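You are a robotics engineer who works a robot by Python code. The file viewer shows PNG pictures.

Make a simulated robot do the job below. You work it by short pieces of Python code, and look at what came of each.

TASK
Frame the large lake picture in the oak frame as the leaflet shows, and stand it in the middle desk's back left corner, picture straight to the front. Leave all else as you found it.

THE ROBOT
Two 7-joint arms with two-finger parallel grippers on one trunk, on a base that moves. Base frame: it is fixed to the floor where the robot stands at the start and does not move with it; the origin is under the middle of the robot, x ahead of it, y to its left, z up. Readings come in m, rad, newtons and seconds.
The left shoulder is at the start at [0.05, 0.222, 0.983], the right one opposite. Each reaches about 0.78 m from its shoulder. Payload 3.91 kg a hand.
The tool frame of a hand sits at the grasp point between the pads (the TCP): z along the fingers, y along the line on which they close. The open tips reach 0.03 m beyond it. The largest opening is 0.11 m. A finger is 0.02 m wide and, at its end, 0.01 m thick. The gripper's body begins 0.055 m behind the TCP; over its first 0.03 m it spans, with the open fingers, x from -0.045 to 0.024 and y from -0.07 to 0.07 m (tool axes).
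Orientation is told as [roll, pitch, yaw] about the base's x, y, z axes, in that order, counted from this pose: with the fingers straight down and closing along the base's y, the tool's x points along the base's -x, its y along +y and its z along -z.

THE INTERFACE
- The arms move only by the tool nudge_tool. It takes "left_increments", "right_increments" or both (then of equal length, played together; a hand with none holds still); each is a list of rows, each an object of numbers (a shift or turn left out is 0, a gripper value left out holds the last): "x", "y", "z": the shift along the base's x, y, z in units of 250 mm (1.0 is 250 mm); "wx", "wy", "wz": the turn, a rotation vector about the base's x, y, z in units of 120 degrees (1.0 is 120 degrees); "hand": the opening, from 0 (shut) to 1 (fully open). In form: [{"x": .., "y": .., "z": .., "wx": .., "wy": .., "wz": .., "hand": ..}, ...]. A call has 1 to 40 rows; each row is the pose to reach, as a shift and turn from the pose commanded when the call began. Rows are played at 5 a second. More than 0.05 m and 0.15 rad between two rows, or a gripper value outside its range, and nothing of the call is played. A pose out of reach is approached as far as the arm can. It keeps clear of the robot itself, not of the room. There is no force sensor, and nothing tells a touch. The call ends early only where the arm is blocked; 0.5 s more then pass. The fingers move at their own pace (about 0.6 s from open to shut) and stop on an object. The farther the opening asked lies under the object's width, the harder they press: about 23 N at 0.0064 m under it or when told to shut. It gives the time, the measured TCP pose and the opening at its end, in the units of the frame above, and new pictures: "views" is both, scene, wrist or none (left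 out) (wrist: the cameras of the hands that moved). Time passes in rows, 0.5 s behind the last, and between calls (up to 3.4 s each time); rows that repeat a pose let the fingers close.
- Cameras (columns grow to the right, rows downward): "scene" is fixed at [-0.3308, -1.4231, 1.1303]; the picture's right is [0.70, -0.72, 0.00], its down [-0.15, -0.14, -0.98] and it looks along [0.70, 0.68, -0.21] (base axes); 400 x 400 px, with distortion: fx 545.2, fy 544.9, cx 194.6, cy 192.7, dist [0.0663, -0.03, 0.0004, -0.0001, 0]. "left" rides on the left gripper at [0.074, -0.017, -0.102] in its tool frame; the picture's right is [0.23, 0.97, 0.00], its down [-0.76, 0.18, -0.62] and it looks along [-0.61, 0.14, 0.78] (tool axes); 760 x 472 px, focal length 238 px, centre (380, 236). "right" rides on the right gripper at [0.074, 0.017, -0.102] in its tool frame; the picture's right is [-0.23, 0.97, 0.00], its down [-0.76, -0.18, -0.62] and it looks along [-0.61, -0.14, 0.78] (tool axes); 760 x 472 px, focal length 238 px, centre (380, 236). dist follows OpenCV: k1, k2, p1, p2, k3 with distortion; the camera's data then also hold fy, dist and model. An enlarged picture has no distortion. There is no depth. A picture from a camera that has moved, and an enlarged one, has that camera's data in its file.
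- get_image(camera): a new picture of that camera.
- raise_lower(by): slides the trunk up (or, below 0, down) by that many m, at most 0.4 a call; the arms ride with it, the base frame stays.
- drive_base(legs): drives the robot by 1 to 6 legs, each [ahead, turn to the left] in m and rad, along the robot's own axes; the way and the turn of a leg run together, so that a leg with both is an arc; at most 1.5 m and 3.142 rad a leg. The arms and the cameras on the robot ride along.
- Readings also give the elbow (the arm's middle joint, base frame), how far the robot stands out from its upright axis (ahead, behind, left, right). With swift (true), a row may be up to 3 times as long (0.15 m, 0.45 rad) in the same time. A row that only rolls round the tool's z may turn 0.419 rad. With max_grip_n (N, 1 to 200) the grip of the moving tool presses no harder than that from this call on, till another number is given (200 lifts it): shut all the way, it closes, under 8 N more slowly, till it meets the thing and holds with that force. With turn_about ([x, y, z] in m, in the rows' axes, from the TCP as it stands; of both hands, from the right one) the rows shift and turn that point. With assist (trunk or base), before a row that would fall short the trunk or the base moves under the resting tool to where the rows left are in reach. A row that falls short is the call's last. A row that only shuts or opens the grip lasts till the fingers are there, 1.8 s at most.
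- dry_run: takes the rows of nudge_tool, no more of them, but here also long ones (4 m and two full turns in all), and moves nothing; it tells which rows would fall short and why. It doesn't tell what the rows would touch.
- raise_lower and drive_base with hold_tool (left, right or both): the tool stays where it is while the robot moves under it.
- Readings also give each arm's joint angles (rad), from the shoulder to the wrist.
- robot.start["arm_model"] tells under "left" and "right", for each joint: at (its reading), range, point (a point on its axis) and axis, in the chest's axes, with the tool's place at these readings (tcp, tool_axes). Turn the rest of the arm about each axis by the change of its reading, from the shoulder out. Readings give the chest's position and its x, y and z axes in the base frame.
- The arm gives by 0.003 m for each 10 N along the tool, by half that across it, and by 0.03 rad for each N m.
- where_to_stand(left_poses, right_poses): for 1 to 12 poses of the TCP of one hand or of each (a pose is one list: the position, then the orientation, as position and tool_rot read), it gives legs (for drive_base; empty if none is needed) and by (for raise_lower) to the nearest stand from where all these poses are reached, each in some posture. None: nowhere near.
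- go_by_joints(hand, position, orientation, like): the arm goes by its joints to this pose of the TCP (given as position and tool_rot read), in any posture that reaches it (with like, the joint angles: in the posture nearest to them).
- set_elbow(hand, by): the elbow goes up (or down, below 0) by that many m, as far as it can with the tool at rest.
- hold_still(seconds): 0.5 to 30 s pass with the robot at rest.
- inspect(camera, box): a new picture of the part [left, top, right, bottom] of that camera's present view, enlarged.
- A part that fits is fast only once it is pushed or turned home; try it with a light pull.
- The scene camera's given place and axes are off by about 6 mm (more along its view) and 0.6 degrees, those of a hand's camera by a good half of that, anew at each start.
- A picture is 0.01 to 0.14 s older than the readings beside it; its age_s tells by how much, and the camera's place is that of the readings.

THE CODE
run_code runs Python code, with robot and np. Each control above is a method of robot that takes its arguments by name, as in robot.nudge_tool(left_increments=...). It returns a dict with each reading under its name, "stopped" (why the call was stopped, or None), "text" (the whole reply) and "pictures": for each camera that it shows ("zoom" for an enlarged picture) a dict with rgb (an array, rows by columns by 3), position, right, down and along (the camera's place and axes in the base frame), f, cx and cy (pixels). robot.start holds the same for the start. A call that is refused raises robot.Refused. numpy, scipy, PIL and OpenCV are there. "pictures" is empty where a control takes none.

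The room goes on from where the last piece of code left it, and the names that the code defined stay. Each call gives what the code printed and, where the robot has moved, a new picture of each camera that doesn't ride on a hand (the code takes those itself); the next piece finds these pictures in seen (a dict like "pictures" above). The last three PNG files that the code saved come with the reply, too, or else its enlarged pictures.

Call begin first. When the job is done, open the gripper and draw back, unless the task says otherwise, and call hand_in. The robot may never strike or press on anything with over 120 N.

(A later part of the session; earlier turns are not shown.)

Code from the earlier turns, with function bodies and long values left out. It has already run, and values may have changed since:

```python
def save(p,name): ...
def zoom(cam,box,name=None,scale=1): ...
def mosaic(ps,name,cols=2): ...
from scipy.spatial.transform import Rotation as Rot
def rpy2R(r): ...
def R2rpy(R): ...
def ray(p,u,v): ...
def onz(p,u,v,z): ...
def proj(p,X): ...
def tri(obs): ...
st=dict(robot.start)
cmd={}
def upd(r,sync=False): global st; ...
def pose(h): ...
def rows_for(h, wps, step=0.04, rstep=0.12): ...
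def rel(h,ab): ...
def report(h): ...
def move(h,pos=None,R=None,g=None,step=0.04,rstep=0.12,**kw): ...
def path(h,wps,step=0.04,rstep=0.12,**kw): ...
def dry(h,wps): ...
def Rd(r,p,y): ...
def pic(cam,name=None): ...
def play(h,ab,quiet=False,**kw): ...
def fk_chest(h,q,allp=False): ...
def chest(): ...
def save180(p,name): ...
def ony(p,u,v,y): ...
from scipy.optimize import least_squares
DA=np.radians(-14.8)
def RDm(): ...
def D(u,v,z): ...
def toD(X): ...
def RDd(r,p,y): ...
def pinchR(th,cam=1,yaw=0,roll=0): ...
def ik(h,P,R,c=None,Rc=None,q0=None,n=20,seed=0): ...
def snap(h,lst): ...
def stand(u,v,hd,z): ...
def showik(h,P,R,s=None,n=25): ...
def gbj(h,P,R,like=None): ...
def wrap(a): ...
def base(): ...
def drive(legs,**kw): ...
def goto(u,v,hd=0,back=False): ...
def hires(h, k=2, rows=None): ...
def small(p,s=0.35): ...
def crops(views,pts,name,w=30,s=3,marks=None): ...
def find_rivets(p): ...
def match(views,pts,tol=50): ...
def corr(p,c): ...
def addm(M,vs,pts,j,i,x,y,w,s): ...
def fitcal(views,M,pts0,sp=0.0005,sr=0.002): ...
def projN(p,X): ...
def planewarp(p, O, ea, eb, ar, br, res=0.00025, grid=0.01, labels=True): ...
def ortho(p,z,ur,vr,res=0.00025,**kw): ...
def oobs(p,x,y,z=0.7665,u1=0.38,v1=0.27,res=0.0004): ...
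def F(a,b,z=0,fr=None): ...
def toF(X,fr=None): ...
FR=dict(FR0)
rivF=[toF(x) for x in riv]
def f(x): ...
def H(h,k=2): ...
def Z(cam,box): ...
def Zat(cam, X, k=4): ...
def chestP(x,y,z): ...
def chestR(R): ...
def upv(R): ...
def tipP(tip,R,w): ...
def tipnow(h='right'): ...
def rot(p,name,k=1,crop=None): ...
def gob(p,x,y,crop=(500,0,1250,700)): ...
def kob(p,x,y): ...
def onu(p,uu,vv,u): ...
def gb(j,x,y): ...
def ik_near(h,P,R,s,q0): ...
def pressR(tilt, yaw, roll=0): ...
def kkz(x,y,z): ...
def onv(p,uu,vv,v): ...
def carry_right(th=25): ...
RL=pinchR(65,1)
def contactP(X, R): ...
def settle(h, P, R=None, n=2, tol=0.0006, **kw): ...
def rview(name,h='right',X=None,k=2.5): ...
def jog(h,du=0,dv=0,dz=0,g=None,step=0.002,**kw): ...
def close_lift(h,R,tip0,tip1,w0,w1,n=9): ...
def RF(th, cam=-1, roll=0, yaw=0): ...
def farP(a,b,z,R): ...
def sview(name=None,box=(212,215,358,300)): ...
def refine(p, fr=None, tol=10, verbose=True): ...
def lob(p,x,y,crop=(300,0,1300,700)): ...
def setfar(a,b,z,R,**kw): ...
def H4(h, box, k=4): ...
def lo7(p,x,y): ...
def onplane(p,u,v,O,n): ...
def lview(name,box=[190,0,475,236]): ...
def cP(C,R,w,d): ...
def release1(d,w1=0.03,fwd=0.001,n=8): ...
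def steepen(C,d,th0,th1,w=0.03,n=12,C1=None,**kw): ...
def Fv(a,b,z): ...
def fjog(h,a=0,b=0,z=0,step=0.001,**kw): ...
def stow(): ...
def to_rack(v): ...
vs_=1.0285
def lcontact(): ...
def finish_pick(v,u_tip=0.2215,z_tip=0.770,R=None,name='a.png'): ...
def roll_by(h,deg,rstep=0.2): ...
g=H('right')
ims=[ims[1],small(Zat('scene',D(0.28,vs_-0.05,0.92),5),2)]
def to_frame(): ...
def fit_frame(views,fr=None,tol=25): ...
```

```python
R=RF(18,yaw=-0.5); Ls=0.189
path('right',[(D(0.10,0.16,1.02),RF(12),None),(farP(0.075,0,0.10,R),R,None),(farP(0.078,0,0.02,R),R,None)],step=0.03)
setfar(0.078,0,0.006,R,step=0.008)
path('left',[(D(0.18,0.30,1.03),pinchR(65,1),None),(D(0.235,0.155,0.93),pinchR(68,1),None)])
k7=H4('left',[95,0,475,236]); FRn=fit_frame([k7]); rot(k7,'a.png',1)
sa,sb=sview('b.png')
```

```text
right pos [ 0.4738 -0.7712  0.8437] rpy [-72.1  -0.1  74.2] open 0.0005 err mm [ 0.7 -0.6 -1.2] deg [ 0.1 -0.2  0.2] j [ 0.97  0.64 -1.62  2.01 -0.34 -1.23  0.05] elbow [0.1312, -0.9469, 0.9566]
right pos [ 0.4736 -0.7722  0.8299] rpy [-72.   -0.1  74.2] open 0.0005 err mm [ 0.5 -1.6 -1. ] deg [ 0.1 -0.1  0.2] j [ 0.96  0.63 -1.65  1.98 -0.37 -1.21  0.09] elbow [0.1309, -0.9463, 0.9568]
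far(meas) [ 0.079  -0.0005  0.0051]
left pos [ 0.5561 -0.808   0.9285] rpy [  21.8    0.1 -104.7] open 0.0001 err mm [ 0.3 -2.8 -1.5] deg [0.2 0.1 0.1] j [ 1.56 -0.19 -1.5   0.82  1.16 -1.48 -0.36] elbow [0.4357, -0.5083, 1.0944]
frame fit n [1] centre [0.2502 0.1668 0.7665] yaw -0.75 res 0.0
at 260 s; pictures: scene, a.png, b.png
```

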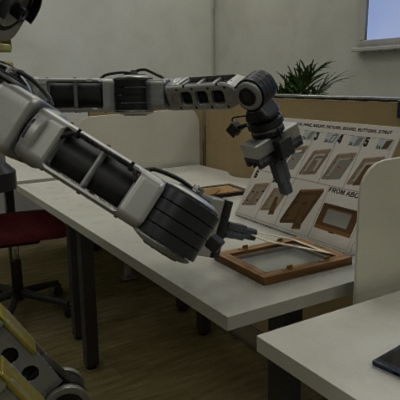

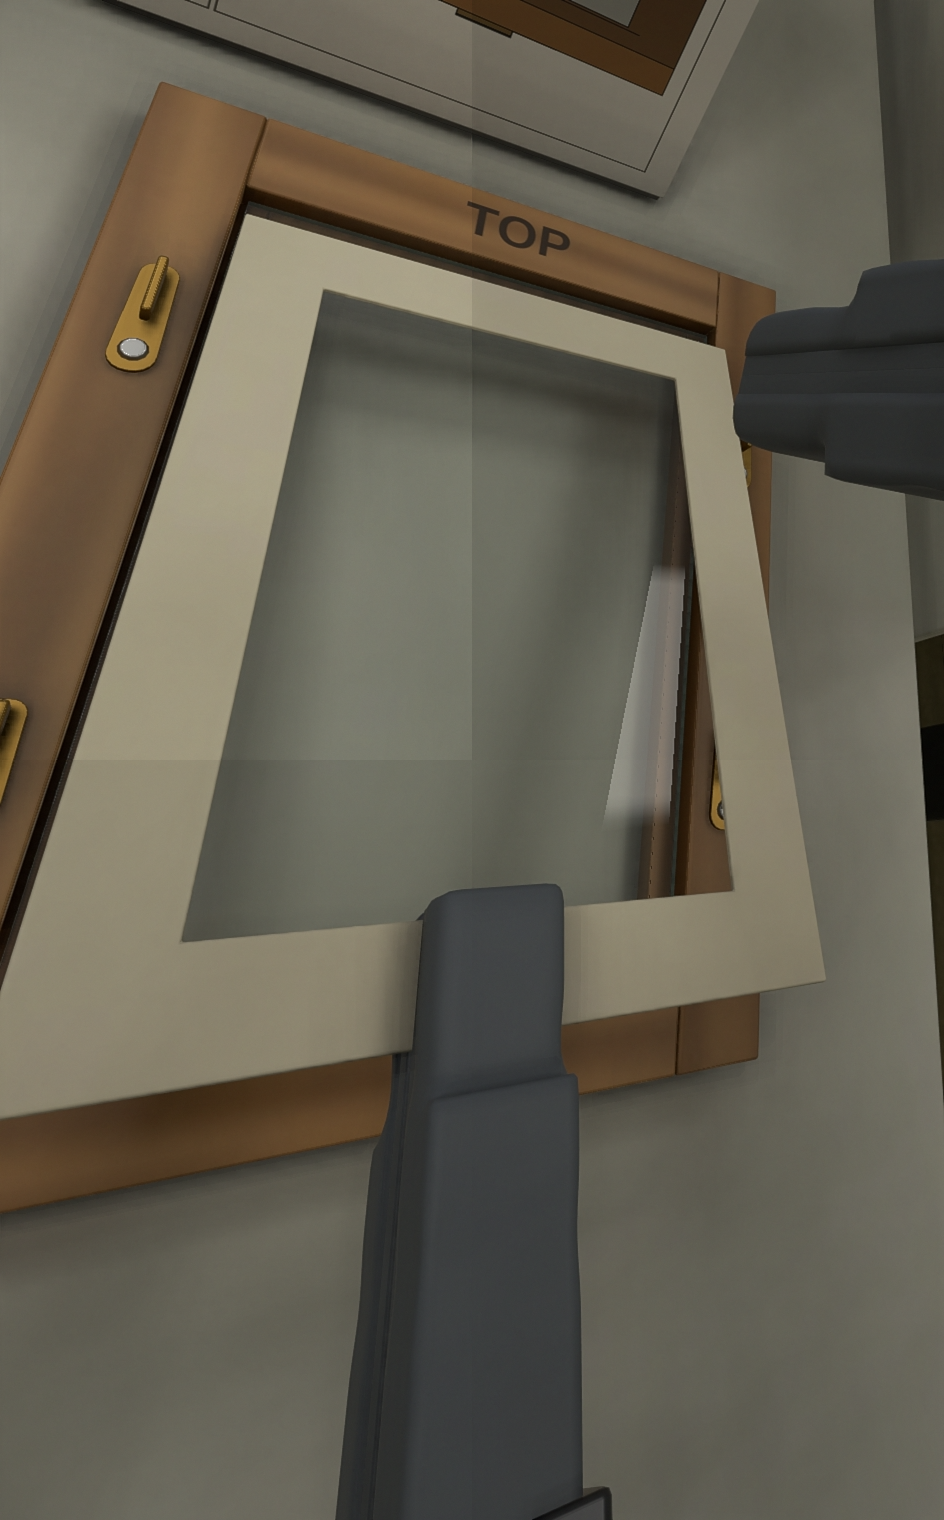

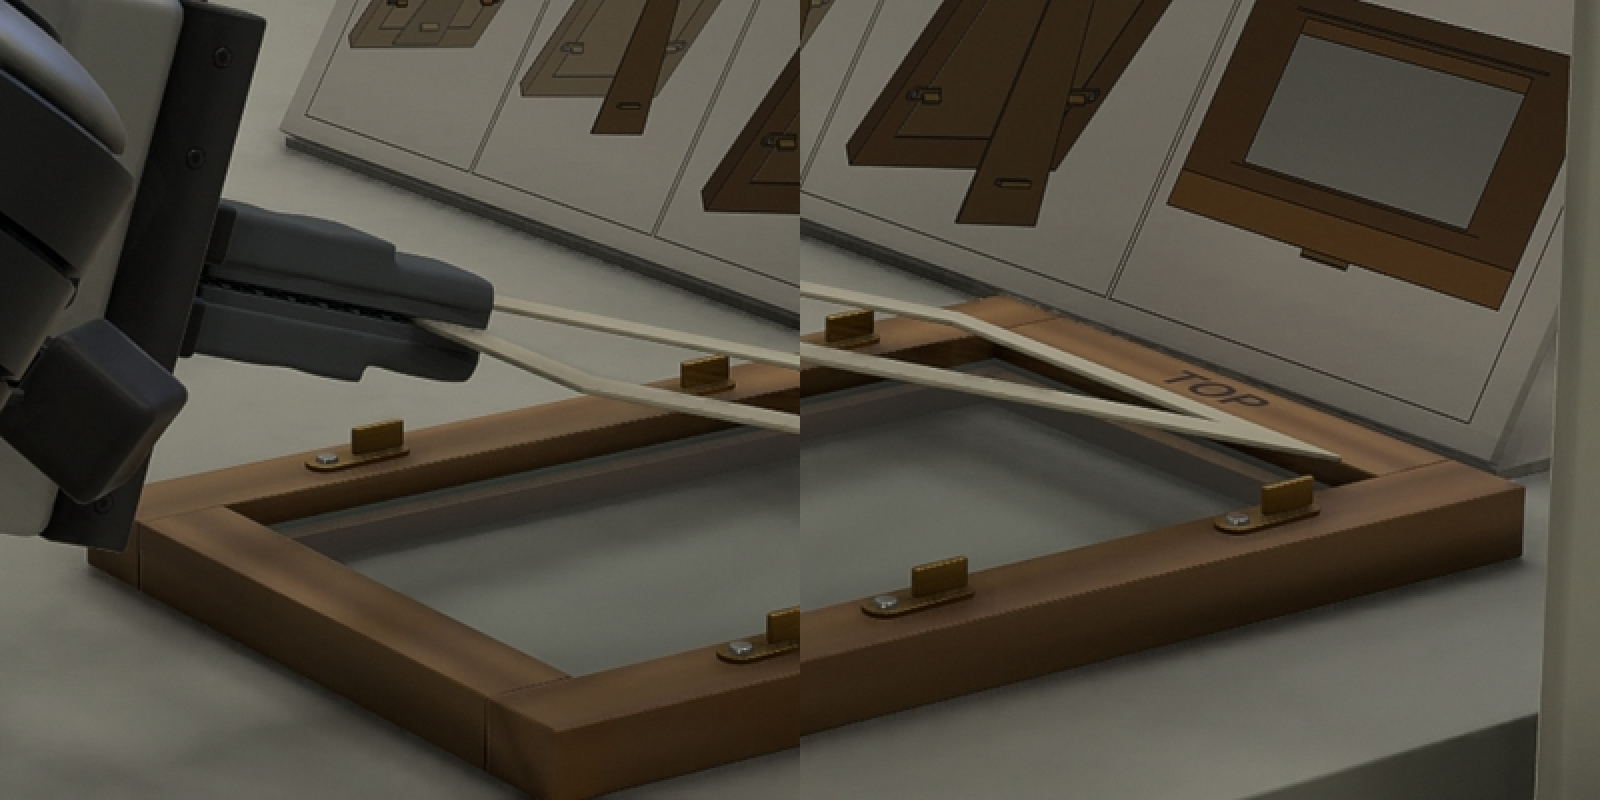

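```python
FP=dict(rFL=(.090,.0643,0),rFR=(.090,-.0643,0),rNL=(-.0898,.0643,0),rNR=(-.0898,-.0643,0),oFL=(.1117,.0862,0),oFR=(.1117,-.0862,0),oNL=(-.1117,.0862,0),oNR=(-.1117,-.0862,0),
        vNL=tuple(rivF[0]),vFL=tuple(rivF[1]),vNR=tuple(rivF[2]),vFR=tuple(rivF[3]),jFL=(.1117,.0643,0),jFR=(.1117,-.0643,0),jNL=(-.1117,.0643,0),jNR=(-.1117,-.0643,0))
def sob(x,y): return (sa,x/2,y/2) if x<800 else (sb,(x-800)/2,y/2)
def fit_fr(obs):
    def mk(x): return dict(c=FR['c']+np.array([x[0],x[1],0]),yaw=FR['yaw']+x[2])
    def f(x): return np.concatenate([proj(p,F(*FP[k],fr=mk(x)))-[u,v] for k,(p,u,v) in obs])
    s=least_squares(f,np.zeros(3),x_scale=0.01); new=mk(s.x)
    print('frame centre',toD(new['c']),'yaw',round(np.degrees(new['yaw']-DA),2),'res',np.abs(s.fun).max().round(2)); return new
def pnp(p,obs):
    def f(c): return np.r_[np.concatenate([proj(corr(p,c),F(*FP[k]))-[u,v] for k,(u,v) in obs])/1.0,c[:3]/0.002,c[3:]/0.004]
    s=least_squares(f,np.zeros(6),x_scale=0.01); print('pnp',(s.x*1000).round(1),'res',np.abs(s.fun[:-6]).max().round(1),'cam',toF(corr(p,s.x)['position'])); return corr(p,s.x)
def fit_sheet(obs,W=0.127,L=0.178,th=18,sW=0.0003):
    # obs: (ca,cb,(p,u,v),sigma): ca=0 far edge, 1 near edge (or any fraction); cb=+1 left, -1 right
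    def pts(x,ca,cb):
        Rr=Rot.from_euler('zyx',[x[3],x[4],x[5]]).as_matrix(); Rr=Rot.from_euler('z',x[3]).as_matrix()@Rot.from_euler('y',x[4]).as_matrix()@Rot.from_euler('x',x[5]).as_matrix()
        return x[:3]+Rr@np.array([-ca*x[7],cb*x[6]/2,0])
    def f(x): return np.r_[np.concatenate([(proj(p,F(*pts(x,ca,cb)))-[u,v])/s for ca,cb,(p,u,v),s in obs]),(x[6]-W)/sW,(x[7]-L)/sW,(x[4]-np.radians(th))/0.01,x[5]/0.006]
    s=least_squares(f,np.r_[0.08,0,0,0,np.radians(th),0,W,L],x_scale=0.01); x=s.x
    print('far centre',x[:3],'yaw/tilt/roll',np.degrees(x[3:6]).round(2),'size',x[6:],'res',np.abs(s.fun).max().round(1))
    print(' FL',pts(x,0,1),'FR',pts(x,0,-1),'NL',pts(x,1,1),'NR',pts(x,1,-1)); return x
FR=fit_fr([('vNL',sob(328,459)),('vNR',sob(740,648)),('vFL',sob(658,392)),('vFR',sob(1238,519)),('oFR',sob(1523,488)),('oNR',sob(556,729)),('rNL',sob(229,505))])
def l7(x,y): return (1520-y,x)
kr=pnp(k7,[('rFL',l7(248,186)),('rFR',l7(716,327)),('oFL',l7(161,82)),('oFR',l7(775,290)),('oNR',l7(757,1058)),('vFL',l7(133,348)),('jNR',l7(677,1075)),('jFL',l7(266,119))])
x=fit_sheet([(0,1,(kr,*l7(247,213)),1),(0,-1,(kr,*l7(725,350)),1),(1,-1,(kr,*l7(825,980)),1),(0,-1,sob(1341,458),.7),(1,-1,sob(585,387),1)])
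```

```text
frame centre [0.2478 0.1652 0.7665] yaw -1.05 res 2.77
pnp [-1.4  0.6  2.1  2.  -3.1 -0. ] res 2.7 cam [-0.0674  0.0604  0.252 ]
far centre [ 0.0786 -0.0011  0.0068] yaw/tilt/roll [ 0.35 17.99  0.24] size [0.1268 0.1778] res 1.5
 FL [0.0783 0.0623 0.0071] FR [ 0.0789 -0.0645  0.0066] NL [-0.0907  0.0613  0.062 ] NR [-0.0901 -0.0655  0.0615]
at 260 s; pictures: none, as the robot has not moved
```

```python
def RFz(): return Rot.from_euler('z',FR['yaw']).as_matrix()
def sheetR(yaw,th,roll): return RFz()@Rot.from_euler('z',yaw).as_matrix()@Rot.from_euler('y',th).as_matrix()@Rot.from_euler('x',roll).as_matrix()
def bind(x,h='right'):
    global GR
    P,R=cmd[h]; Rs=sheetR(*x[3:6]); Ps=F(*x[:3]); GR=(Rs.T@(P-Ps),Rs.T@R); print('tcp in sheet',GR[0])
def sheetpose(a,b,z,th,yaw=0,roll=0):
    Rs=sheetR(np.radians(yaw),np.radians(th),np.radians(roll)); return F(a,b,z)+Rs@GR[0],Rs@GR[1]
def sheet_to(a,b,z,th,yaw=0,roll=0,step=0.002,rstep=0.02):
    P,R=sheetpose(a,b,z,th,yaw,roll); return move('right',P,R,step=step,rstep=rstep)
bind(x)
sheet_to(0.079,0,0.004,18)
sheet_to(0.080,0,-0.002,17)
move('left',cmd['left'][0]+RDm()@[0,0.008,0],step=0.004)
k7=H4('left',[95,0,475,236]); rot(k7,'a.png',1,(300,0,1520,944)); sa,sb=sview('b.png')
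```

```text
tcp in sheet [-0.1892  0.0024 -0.0009]
right pos [ 0.4754 -0.7678  0.8271] rpy [-72.   -0.1  73.7] open 0.0005 err mm [ 1.4  0.8 -1. ] deg [ 0.3 -0.1  0.1] j [ 0.96  0.62 -1.65  1.98 -0.36 -1.23  0.08] elbow [0.1323, -0.9426, 0.9471]
right pos [ 0.4747 -0.7674  0.8187] rpy [-72.8   0.4  73.6] open 0.0005 err mm [ 0.6  1.2 -0.2] deg [-0.1  0.3 -0.1] j [ 0.94  0.61 -1.66  1.95 -0.41 -1.23  0.1 ] elbow [0.1327, -0.9379, 0.9446]
left pos [ 0.5577 -0.799   0.929 ] rpy [  22.1   -0.2 -104.9] open 0.0001 err mm [-0.1 -1.6 -1. ] deg [-0.2 -0.1 -0.1] j [ 1.56 -0.14 -1.5   0.89  1.15 -1.48 -0.34] elbow [0.4467, -0.4968, 1.0923]
at 263 s; pictures: scene, a.png, b.png
```

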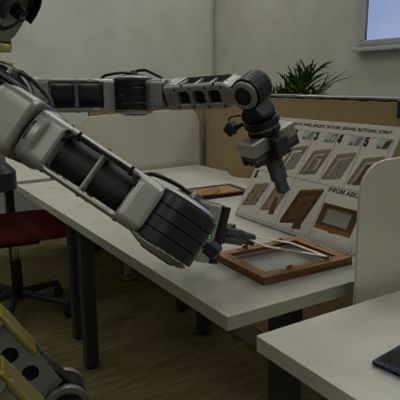

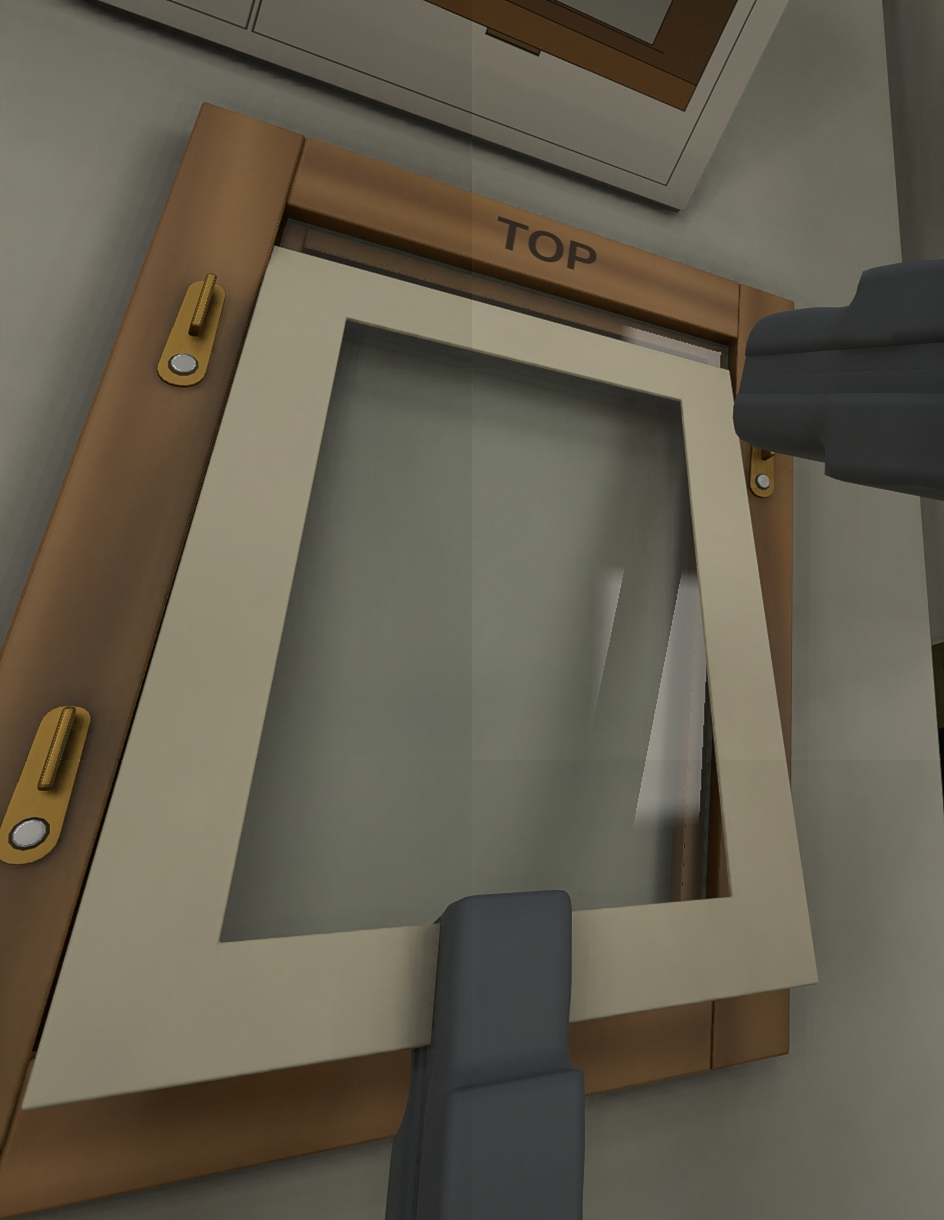

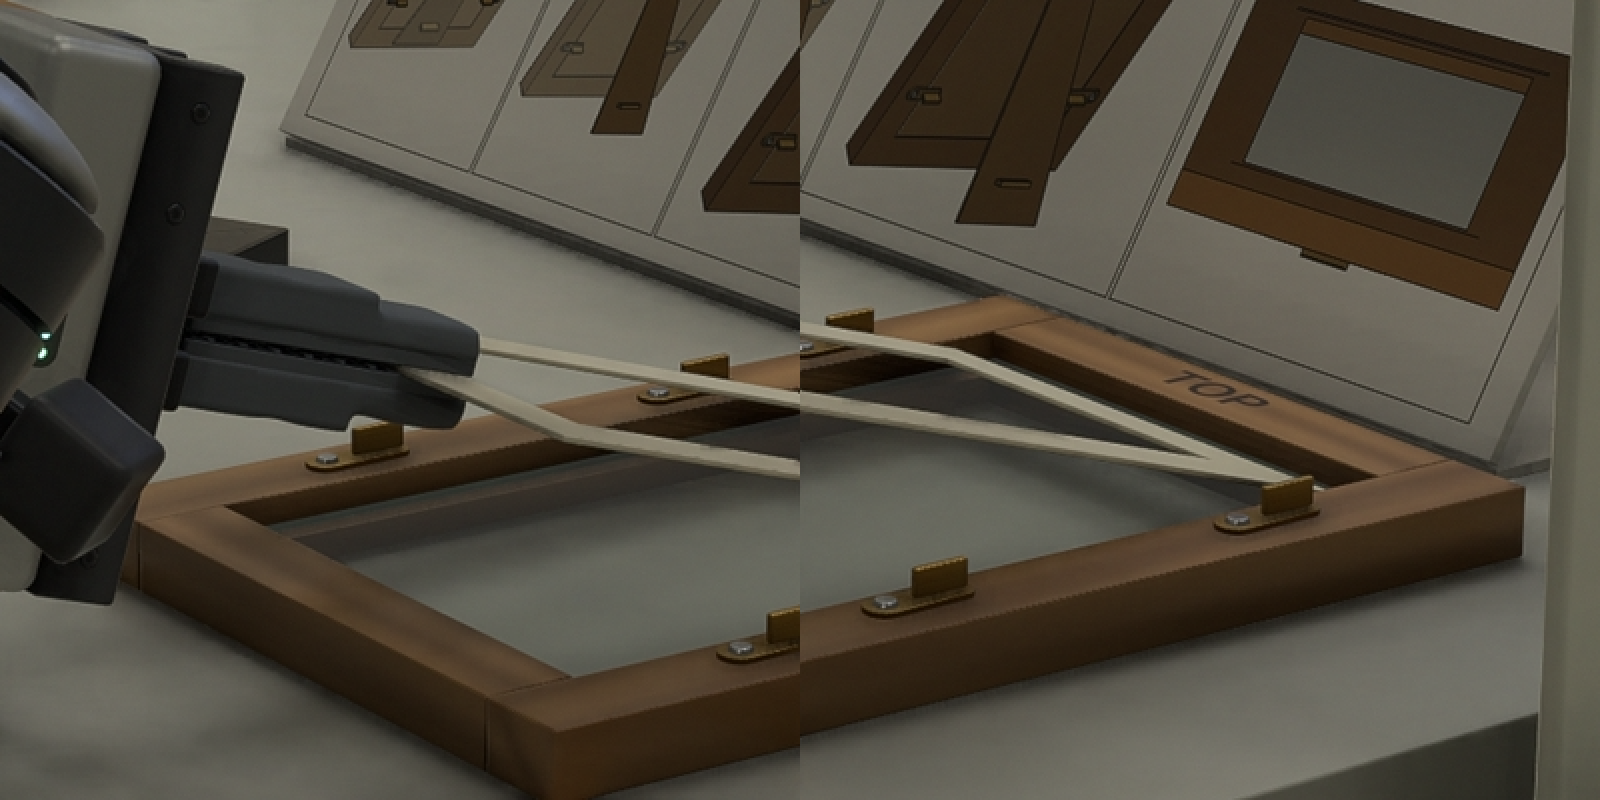

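```python
kr=pnp(k7,[('rFL',l7(287,204)),('rFR',l7(736,337)),('oFL',l7(203,102)),('oFR',l7(793,302)),('oNR',l7(788,1052)),('vFL',l7(184,363)),('vNL',l7(29,833)),('vFR',l7(762,481)),('jNR',l7(711,1069)),('jFL',l7(304,137))])
x=fit_sheet([(0,1,(kr,*l7(276,245)),1),(0,-1,(kr,*l7(729,370)),1),(1,-1,(kr,*l7(818,982)),1),(1,1,(kr,*l7(23,1108)),1),(1,-1,sob(568,435),1),(0,1,sob(955,348),2)],th=17)
bind(x)
sheet_to(0.084,0,-0.003,15)
sheet_to(0.0893,0,-0.0042,15)
k7=H4('left',[95,0,475,236]); rot(k7,'a.png',1,(300,0,1520,944)); sa,sb=sview('b.png')
```

```text
pnp [-1.3 -0.4  1.7 -0.5 -0.7  3.1] res 1.8 cam [-0.0682  0.071   0.2524]
far centre [ 0.0787  0.0004 -0.0021] yaw/tilt/roll [-0.34 17.12 -0.32] size [0.1269 0.178 ] res 1.3
 FL [ 0.0789  0.0639 -0.0024] FR [ 0.0784 -0.063  -0.0017] NL [-0.0912  0.0649  0.05  ] NR [-0.0917 -0.062   0.0507]
tcp in sheet [-0.1879  0.0009 -0.0009]
right pos [ 0.4769 -0.7699  0.8108] rpy [-75.2   0.1  74.2] open 0.0005 err mm [-0.1  1.1 -0.5] deg [-0.2 -0.   0.3] j [ 0.91  0.61 -1.66  1.91 -0.49 -1.19  0.15] elbow [0.1252, -0.9369, 0.9389]
right pos [ 0.4821 -0.7726  0.8088] rpy [-75.3   0.1  74.1] open 0.0005 err mm [ 0.  -0.2 -1.3] deg [-0.2 -0.1  0.2] j [ 0.92  0.6  -1.66  1.89 -0.49 -1.18  0.16] elbow [0.1301, -0.9365, 0.9382]
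at 265 s; pictures: scene, a.png, b.png
```

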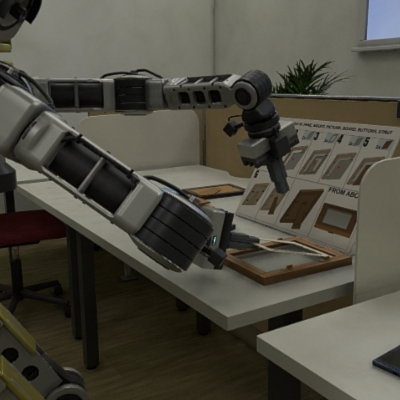

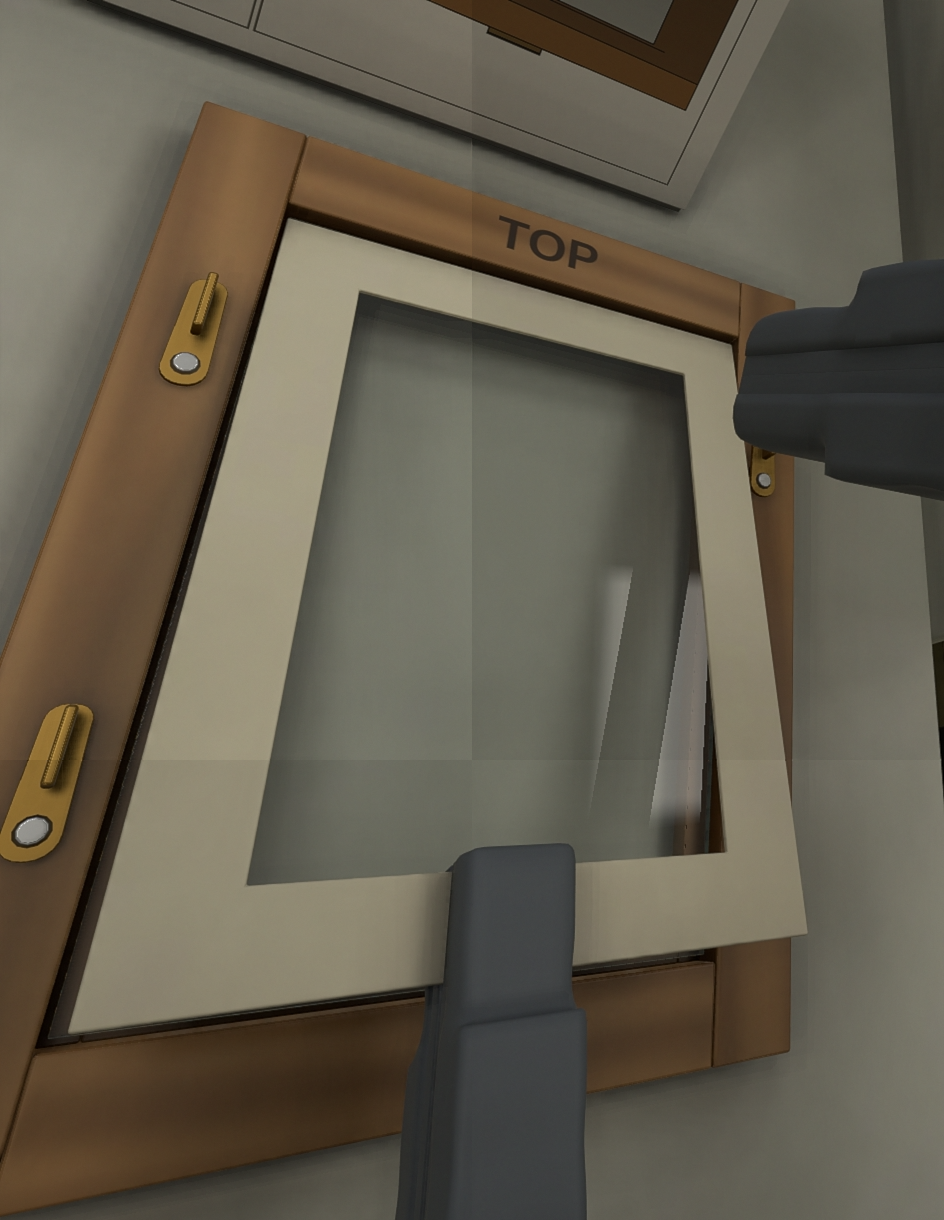

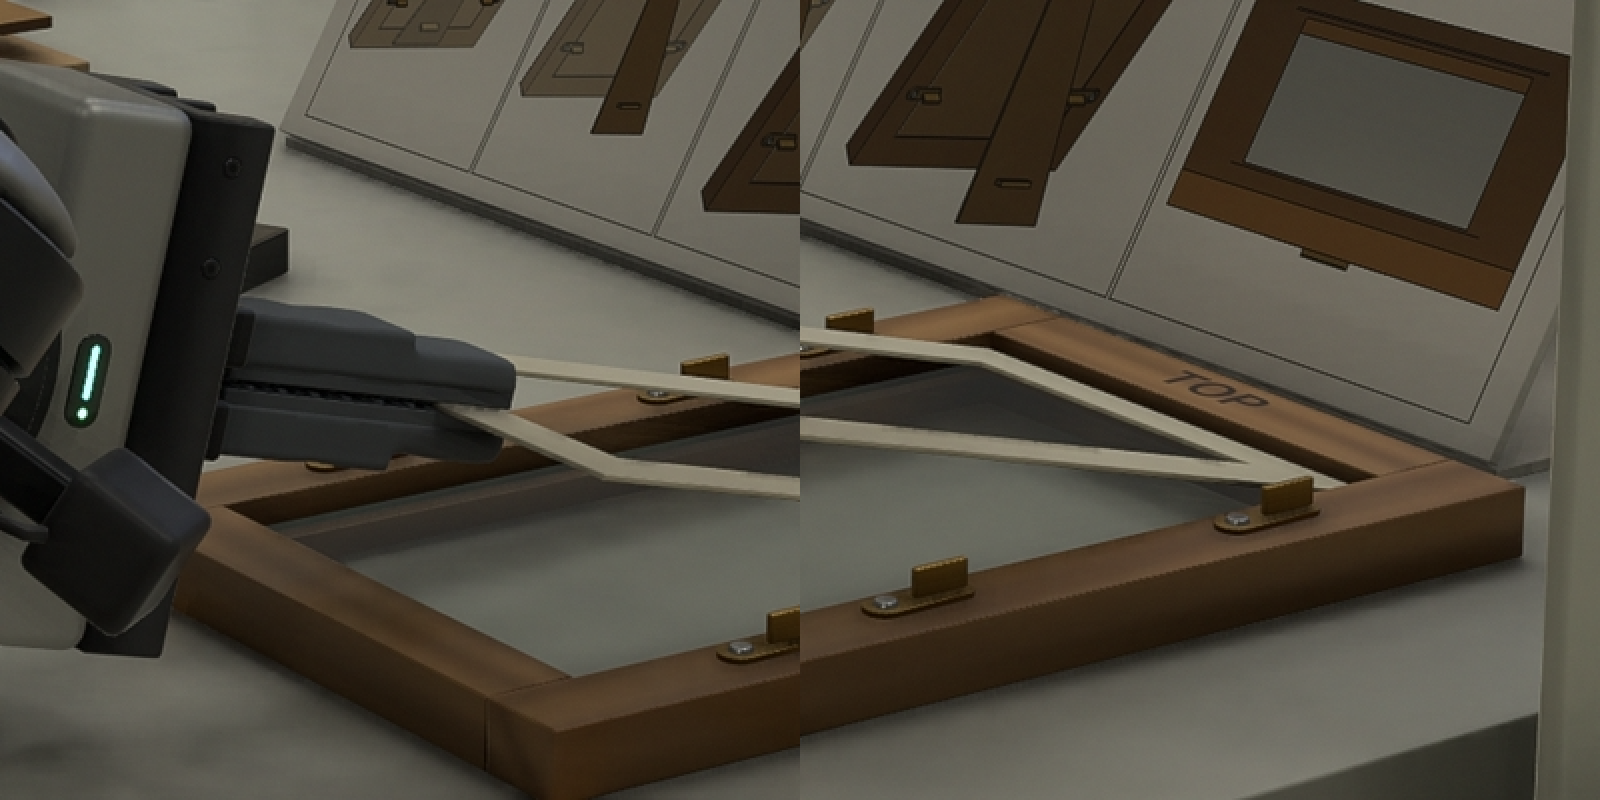

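```python
kr=pnp(k7,[('rFL',l7(288,203)),('rFR',l7(737,337)),('oFL',l7(205,101)),('oFR',l7(794,301)),('oNR',l7(789,1051)),('vFL',l7(185,362)),('vNL',l7(32,830)),('vFR',l7(763,480)),('rNR',l7(714,962)),('rNL',l7(36,1049))])
x=fit_sheet([(0,1,(kr,*l7(289,218)),1),(0,-1,(kr,*l7(731,344)),1),(1,-1,(kr,*l7(807,933)),1),(1,1,(kr,*l7(69,1032)),1),(1,-1,sob(606,477),1),(0,1,sob(992,350),2)],th=15)
move('left',D(0.285,0.25,0.93),pinchR(68,1))
def steepen2(C,d,dth,w=0.03,n=14,C1=None):
    P,R0_=cmd['right']; ax=Fv(0,1,0); C1=C if C1 is None else C1; ab=[]
    for i in range(1,n+1):
        R=Rot.from_rotvec(ax*np.radians(dth)*i/n).as_matrix()@R0_; ab.append((cP(C+(C1-C)*i/n,R,w,d),R,w))
    return play('right',ab)
d_=0.020
C=release1(d_)
steepen2(C,d_,50,C1=C+Fv(-0.002,0,0))
print(toF(tipnow())); sa,sb=sview('b.png')
```

```text
pnp [-1.3  0.4  1.2  2.6 -1.1  2.6] res 3.2 cam [-0.0684  0.0703  0.2533]
far centre [ 0.0884 -0.0004 -0.0037] yaw/tilt/roll [ 0.37 14.69 -0.09] size [0.1271 0.1782] res 0.7
 FL [ 0.088   0.0631 -0.0038] FR [ 0.0889 -0.064  -0.0036] NL [-0.0843  0.062   0.0414] NR [-0.0834 -0.0651  0.0416]
left pos [ 0.6271 -0.7273  0.928 ] rpy [  21.9   -0.3 -105. ] open 0.0001 err mm [-1.3 -1.2 -2. ] deg [-0.2  0.2 -0.2] j [ 1.53  0.11 -1.47  1.03  1.14 -1.46 -0.45] elbow [0.4815, -0.4309, 1.0888]
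right pos [ 0.4828 -0.773   0.8106] rpy [-75.2   0.1  74.3] open 0.0295 err mm [-0.2 -0.3  0.5] deg [-0.2 -0.1  0.3] j [ 0.92  0.6  -1.66  1.89 -0.48 -1.18  0.15] elbow [0.13, -0.9385, 0.9374]
C [-0.0857  0.0009  0.0265]
right pos [ 0.4959 -0.7759  0.8079] rpy [-25.3  -0.1  74.1] open 0.0296 err mm [ 0.2  0.4 -0.5] deg [ 0.2 -0.3  0.2] j [ 1.24  0.49 -1.52  1.68  0.88 -1.28 -0.48] elbow [0.1912, -0.9321, 1.0064]
[-0.0788  0.0014  0.008 ]
at 271 s; pictures: scene, b.png
```

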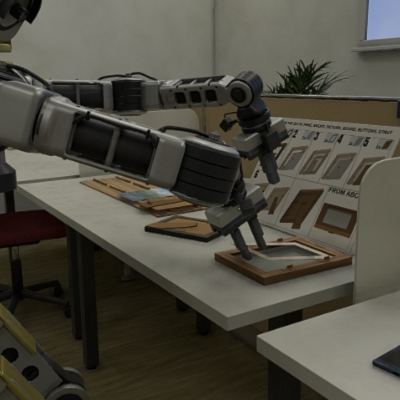

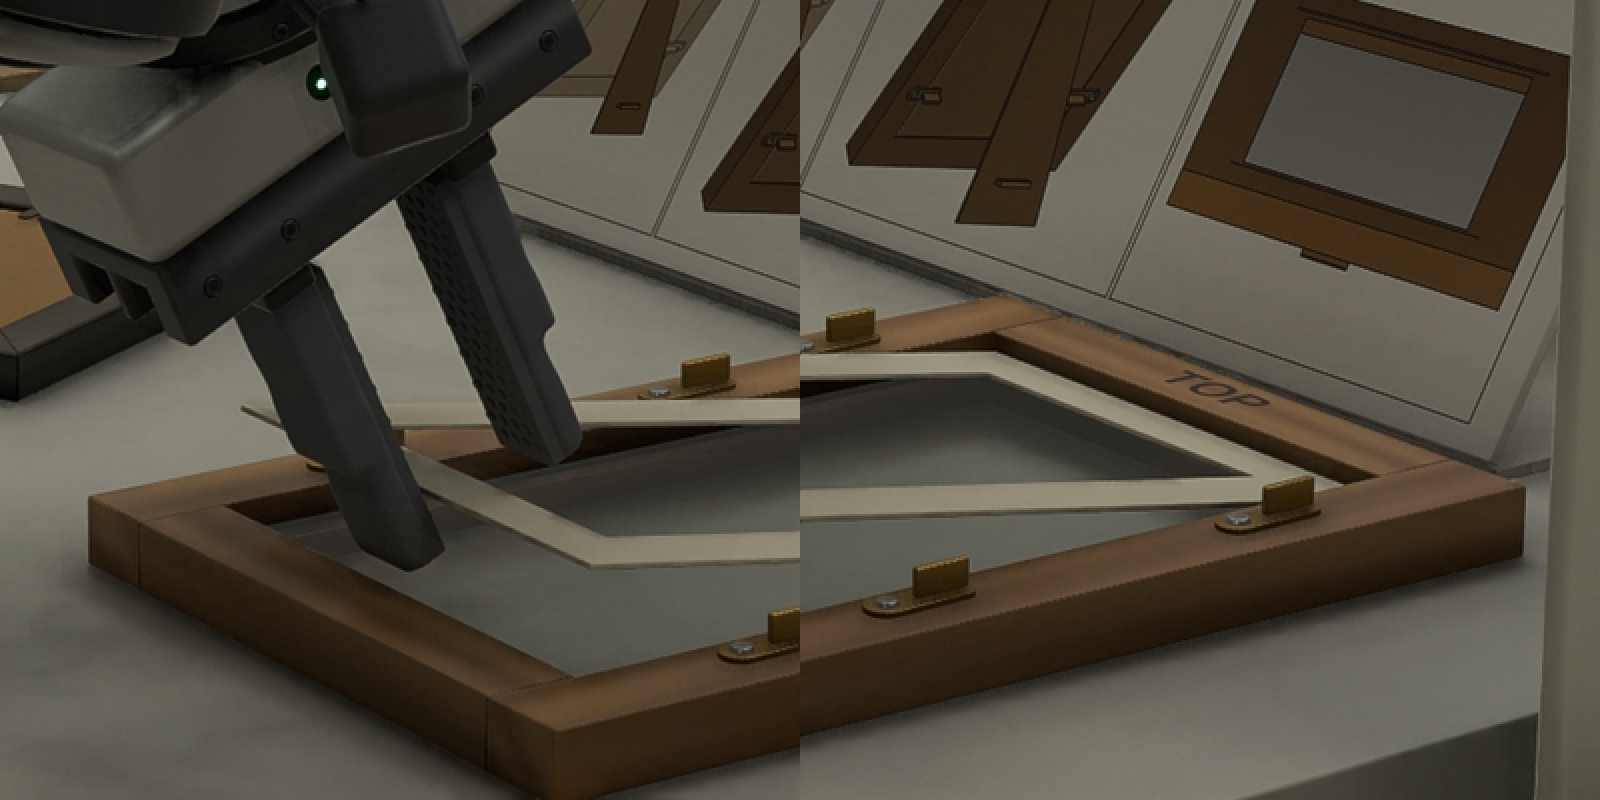

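```python
fjog('right',a=-0.004,b=0.0008,z=-0.001,step=0.0008)
fjog('right',a=-0.009,step=0.001)
sa,sb=sview('b.png')
fjog('right',z=0.012,step=0.005,quiet=True)
move('right',D(0.11,0.17,0.90),pinchR(45,-1),g=0.05)
move('left',D(0.25,0.19,0.93),pinchR(68,1))
k9=H4('left',[95,0,475,236]); rot(k9,'a.png',1,(200,0,1520,944))
```

```text
right pos [ 0.4924 -0.7741  0.8071] rpy [-25.3   0.   74.1] open 0.0295 err mm [ 0.4  0.3 -0.3] deg [ 0.1 -0.2  0.2] j [ 1.23  0.49 -1.52  1.69  0.87 -1.28 -0.46] elbow [0.1902, -0.9337, 1.0071]
right pos [ 0.4837 -0.7713  0.8067] rpy [-25.3  -0.1  74.1] open 0.0295 err mm [ 0.3  0.7 -0.7] deg [ 0.1 -0.2  0.2] j [ 1.23  0.51 -1.52  1.74  0.86 -1.29 -0.44] elbow [0.1895, -0.9387, 1.0054]
right pos [ 0.4395 -0.7576  0.8991] rpy [-45.1  -0.1  74.9] open 0.0496 err mm [ 0.7  1.1 -0.9] deg [ 0.  -0.1 -0.3] j [ 1.29  0.66 -1.52  2.2   0.55 -1.43 -0.19] elbow [0.155, -0.968, 1.0304]
left pos [ 0.579  -0.776   0.9282] rpy [  22.1   -0.1 -104.7] open 0.0001 err mm [-0.2 -0.8 -1.8] deg [-0.1 -0.   0.1] j [ 1.53 -0.06 -1.48  0.96  1.13 -1.48 -0.36] elbow [0.4588, -0.4759, 1.0903]
at 277 s; pictures: scene, b.png, a.png
```

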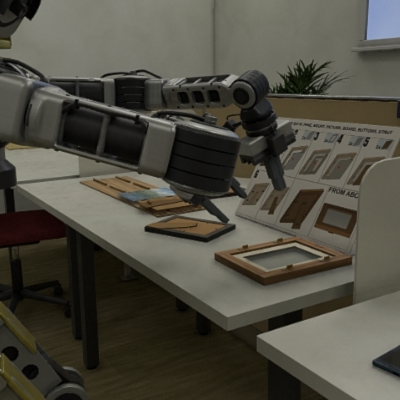

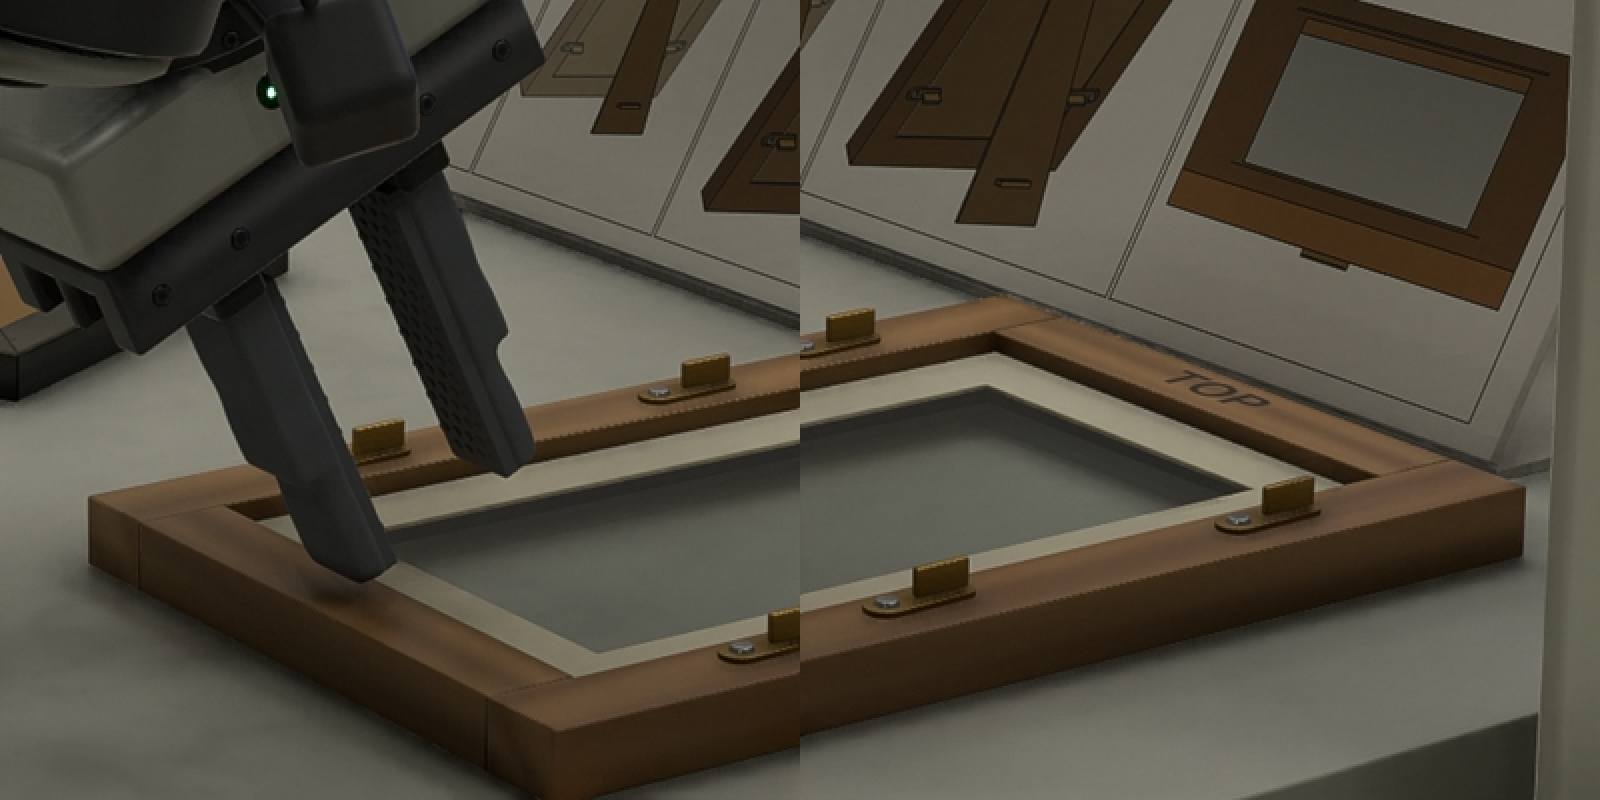

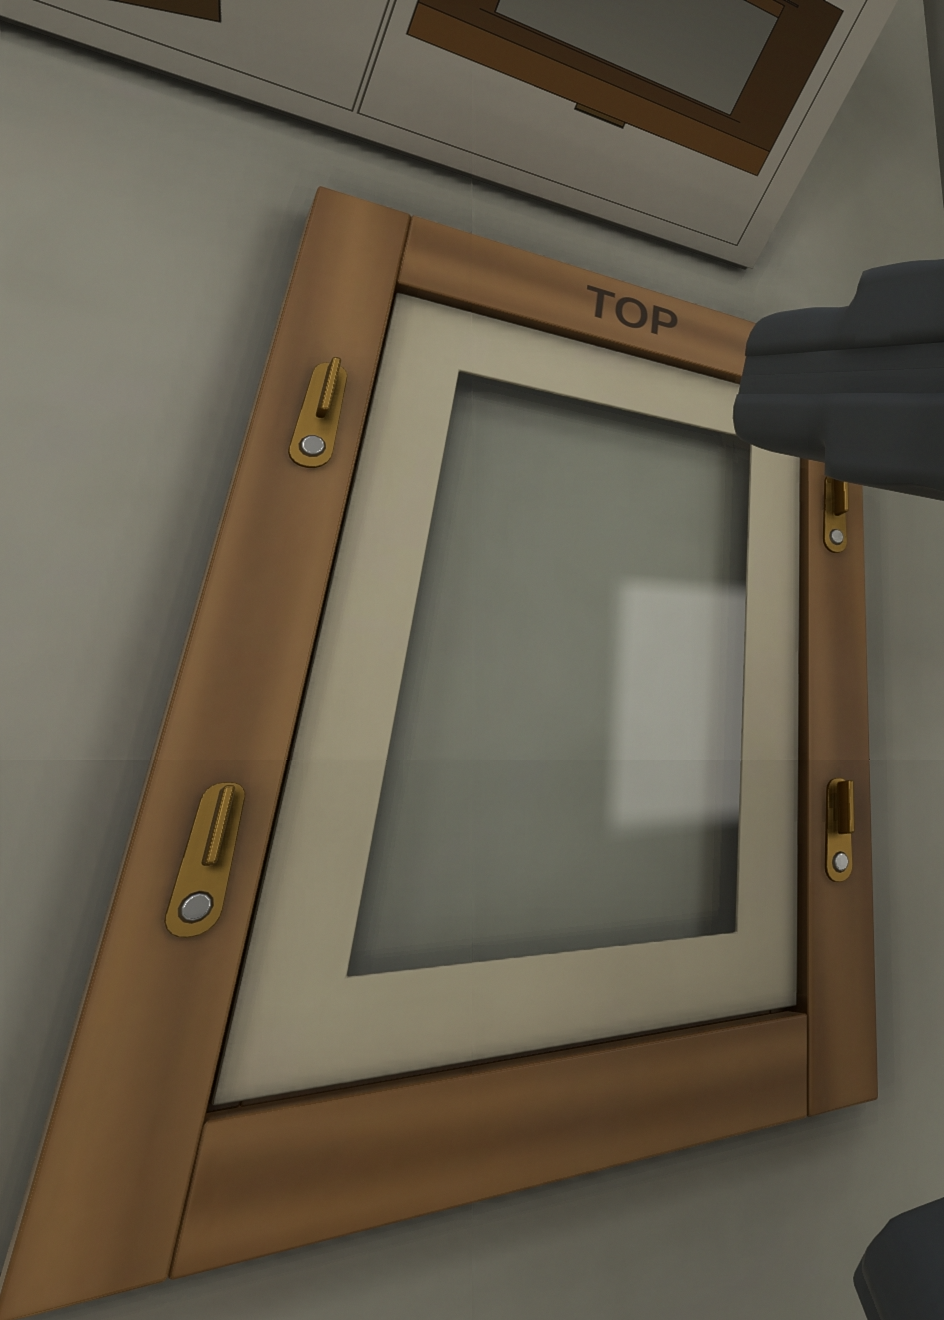

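```python
move('left',D(0.22,0.30,1.03),pinchR(60,1)); move('right',D(0.10,0.13,0.98),pinchR(25,-1))
vs_=0.873
stow(); to_rack(vs_+0.04)
path('right',[(D(0.12,vs_-0.10,0.98),pinchR(25,-1),0.05),(D(0.15,vs_,0.90),pinchR(30,-1),0.05)])
g4=H('right')
Rp=pinchR(18,1)
dry('right',[(None,pinchR(25,-1,roll=90),None),(None,pinchR(25,1),None),(tipP(D(0.16,vs_,0.785),Rp,0.05),Rp,None),(tipP(D(0.225,vs_,0.77),Rp,0.05),Rp,None)])
showik('right',tipP(D(0.2,vs_,0.77),Rp,0.05),Rp)
save(ortho(g4,0.7648,(0.18,0.44),(vs_-0.095,vs_+0.095),0.0003),'a.png')
```

```text
left pos [ 0.5769 -0.6613  1.0286] rpy [  30.3    0.  -104.7] open 0.0001 err mm [-1.4 -0.1 -1.4] deg [-0.1 -0.3  0.1] j [ 1.67  0.37 -1.41  1.6   1.15 -1.67 -0.21] elbow [0.5017, -0.3536, 1.1319]
right pos [ 0.4177 -0.7928  0.9803] rpy [-64.8   0.1  75.5] open 0.0496 err mm [-1.2  2.1  0.3] deg [-0.   0.2  0.3] j [ 1.3   0.88 -1.48  2.42  0.26 -1.38 -0.15] elbow [0.0997, -0.9937, 1.0496]
left pos [ 0.5592 -0.4366  1.103 ] rpy [  35.2   -0.3 -115.9] open 0.0001 err mm [ 2.5  2.9 -0.6] deg [-0.3 -0.  -0.1] j [ 1.72  1.17 -1.13  2.18  1.44 -1.68 -0.6 ] elbow [0.4444, -0.1301, 1.1302]
right pos [ 0.3832 -0.8891  1.056 ] rpy [-80.1   0.2  64.1] open 0.0496 err mm [-0.3  0.1  2.6] deg [-0.2 -0.  -0.1] j [ 1.31  1.19 -1.37  2.5   0.1  -1.31 -0.1 ] elbow [0.01, -1.0088, 1.0739]
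base u,v,hd -0.31 0.943 -14.2 odo [0.2291, 0.1003, -0.506] chest [0.2304, 0.0962, 1.1359] t 294.1
right pos [ 0.6583 -0.0893  0.8981] rpy [-60.4  -0.1  74.9] open 0.0496 err mm [ 1.3 -0.  -1.9] deg [-0.  -0.4 -0.3] j [ 1.18  0.28 -1.6   1.96  0.12 -1.47 -0.08] elbow [0.3728, -0.3072, 0.9952]
every row is in reach
  q [ 0.36  0.1  -1.01  1.63  2.48  0.91 -0.49] elbow [-0.21  0.67  0.83] margin 0.38
  q [ 0.37  0.11 -1.03  1.63 -0.65 -0.92  2.67] elbow [-0.21  0.67  0.83] margin 0.33
  q [ 0.77  0.23 -1.51  1.63  2.67  1.15 -0.06] elbow [-0.13  0.62  0.9 ] margin 0.19
  q [-0.02 -0.31 -0.49  1.63  2.47  0.54 -1.17] elbow [-0.28  0.81  0.83] margin 0.09
  q [ 0.66  0.22 -1.37  1.63 -0.53 -1.1   2.97] elbow [-0.15  0.63  0.88] margin 0.03
  q [ 1.    0.22 -1.77  1.63 -0.35 -1.25 -2.97] elbow [-0.09  0.61  0.94] margin 0.03
at 298 s; pictures: scene, a.png
```

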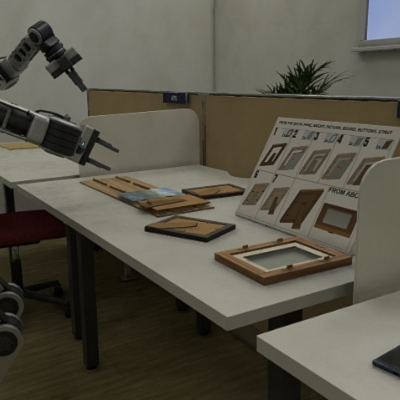

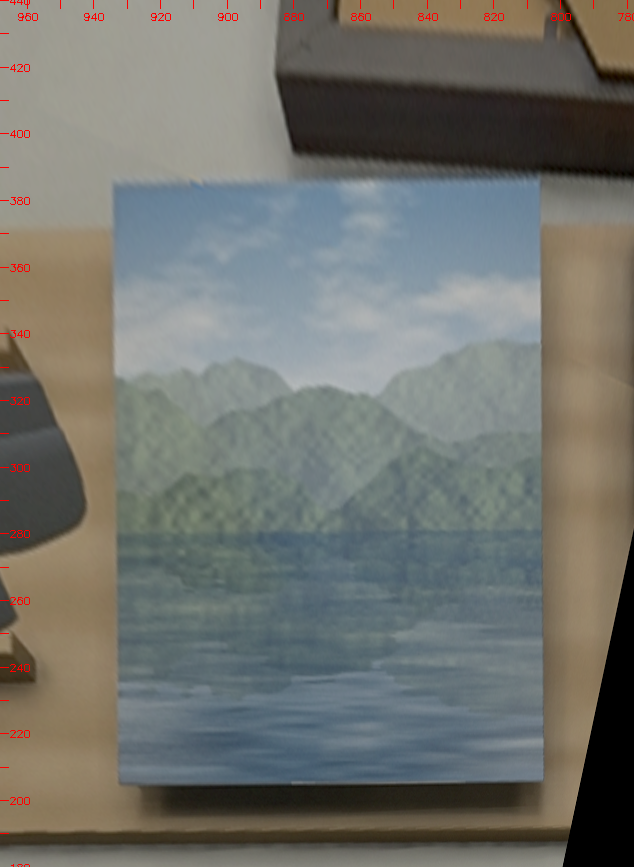

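```python
vs_=0.869
move('right',D(0.15,vs_,0.90),pinchR(22,-1))
roll_by('right',180,0.14)
move('right',tipP(D(0.16,vs_,0.79),Rp,0.05),Rp,step=0.025)
path('left',[(D(0.22,vs_+0.06,1.02),pinchR(60,1),0.0),(contactP(D(0.33,vs_-0.03,0.90),RL),RL,0.0)])
k3=H('left')
mosaic([ortho(k,0.7655,(0.18,0.44),(vs_-0.095,vs_+0.095),0.0003) for k in (g4,k3)],'a.png',2)
move('left',contactP(D(0.369,vs_-0.005,0.80),RL),RL,step=0.025)
move('left',contactP(D(0.369,vs_-0.005,0.770),RL),RL,step=0.01); print(lcontact())
save(small(Zat('scene',D(0.25,vs_,0.80),4),2),'b.png')
```

```text
right pos [ 0.6553 -0.0939  0.8983] rpy [-68.1  -0.2  74.9] open 0.0496 err mm [-0.7 -0.8 -1.7] deg [ 0.1 -0.1 -0.3] j [ 1.16  0.3  -1.68  1.97 -0.07 -1.46  0.  ] elbow [0.3664, -0.3106, 0.9939]
right pos [ 0.6559 -0.0955  0.8992] rpy [  67.9    0.5 -104.9] open 0.0496 err mm [-0.1 -2.4 -0.8] deg [ 0.5 -0.  -0.1] j [ 0.24 -0.04 -0.79  1.97 -0.47 -1.15  2.14] elbow [0.2549, -0.1398, 0.8226]
right pos [ 0.6455 -0.0917  0.8225] rpy [  71.8    0.1 -104.9] open 0.0496 err mm [-0.1 -1.3 -0.5] deg [ 0.1  0.2 -0.1] j [ 0.12  0.05 -0.84  1.83 -0.69 -0.87  2.39] elbow [0.208, -0.143, 0.8167]
left pos [ 0.8213 -0.1681  0.9317] rpy [  24.8   -0.1 -104.8] open 0.0001 err mm [ 2.4 -0.9  0.3] deg [-0.1  0.2  0. ] j [ 1.5   0.07 -1.44  0.84  1.06 -1.39 -0.53] elbow [0.6425, 0.1248, 1.0893]
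left pos [ 0.8638 -0.1517  0.8324] rpy [  25.    -0.1 -105. ] open 0.0001 err mm [0.8 1.3 1. ] deg [-0.1 -0.  -0.2] j [ 1.35 -0.02 -1.44  0.51  1.01 -1.14 -0.7 ] elbow [0.6235, 0.1041, 1.0458]
left pos [ 0.8626 -0.1522  0.8   ] rpy [  25.1   -0.3 -104.7] open 0.0001 err mm [-0.4  0.8 -1.4] deg [-0.4 -0.   0.1] j [ 1.3  -0.09 -1.43  0.36  1.   -1.05 -0.76] elbow [0.6086, 0.088, 1.0338]
[0.3685 0.8645 0.7686]
at 310 s; pictures: scene, a.png, b.png
```

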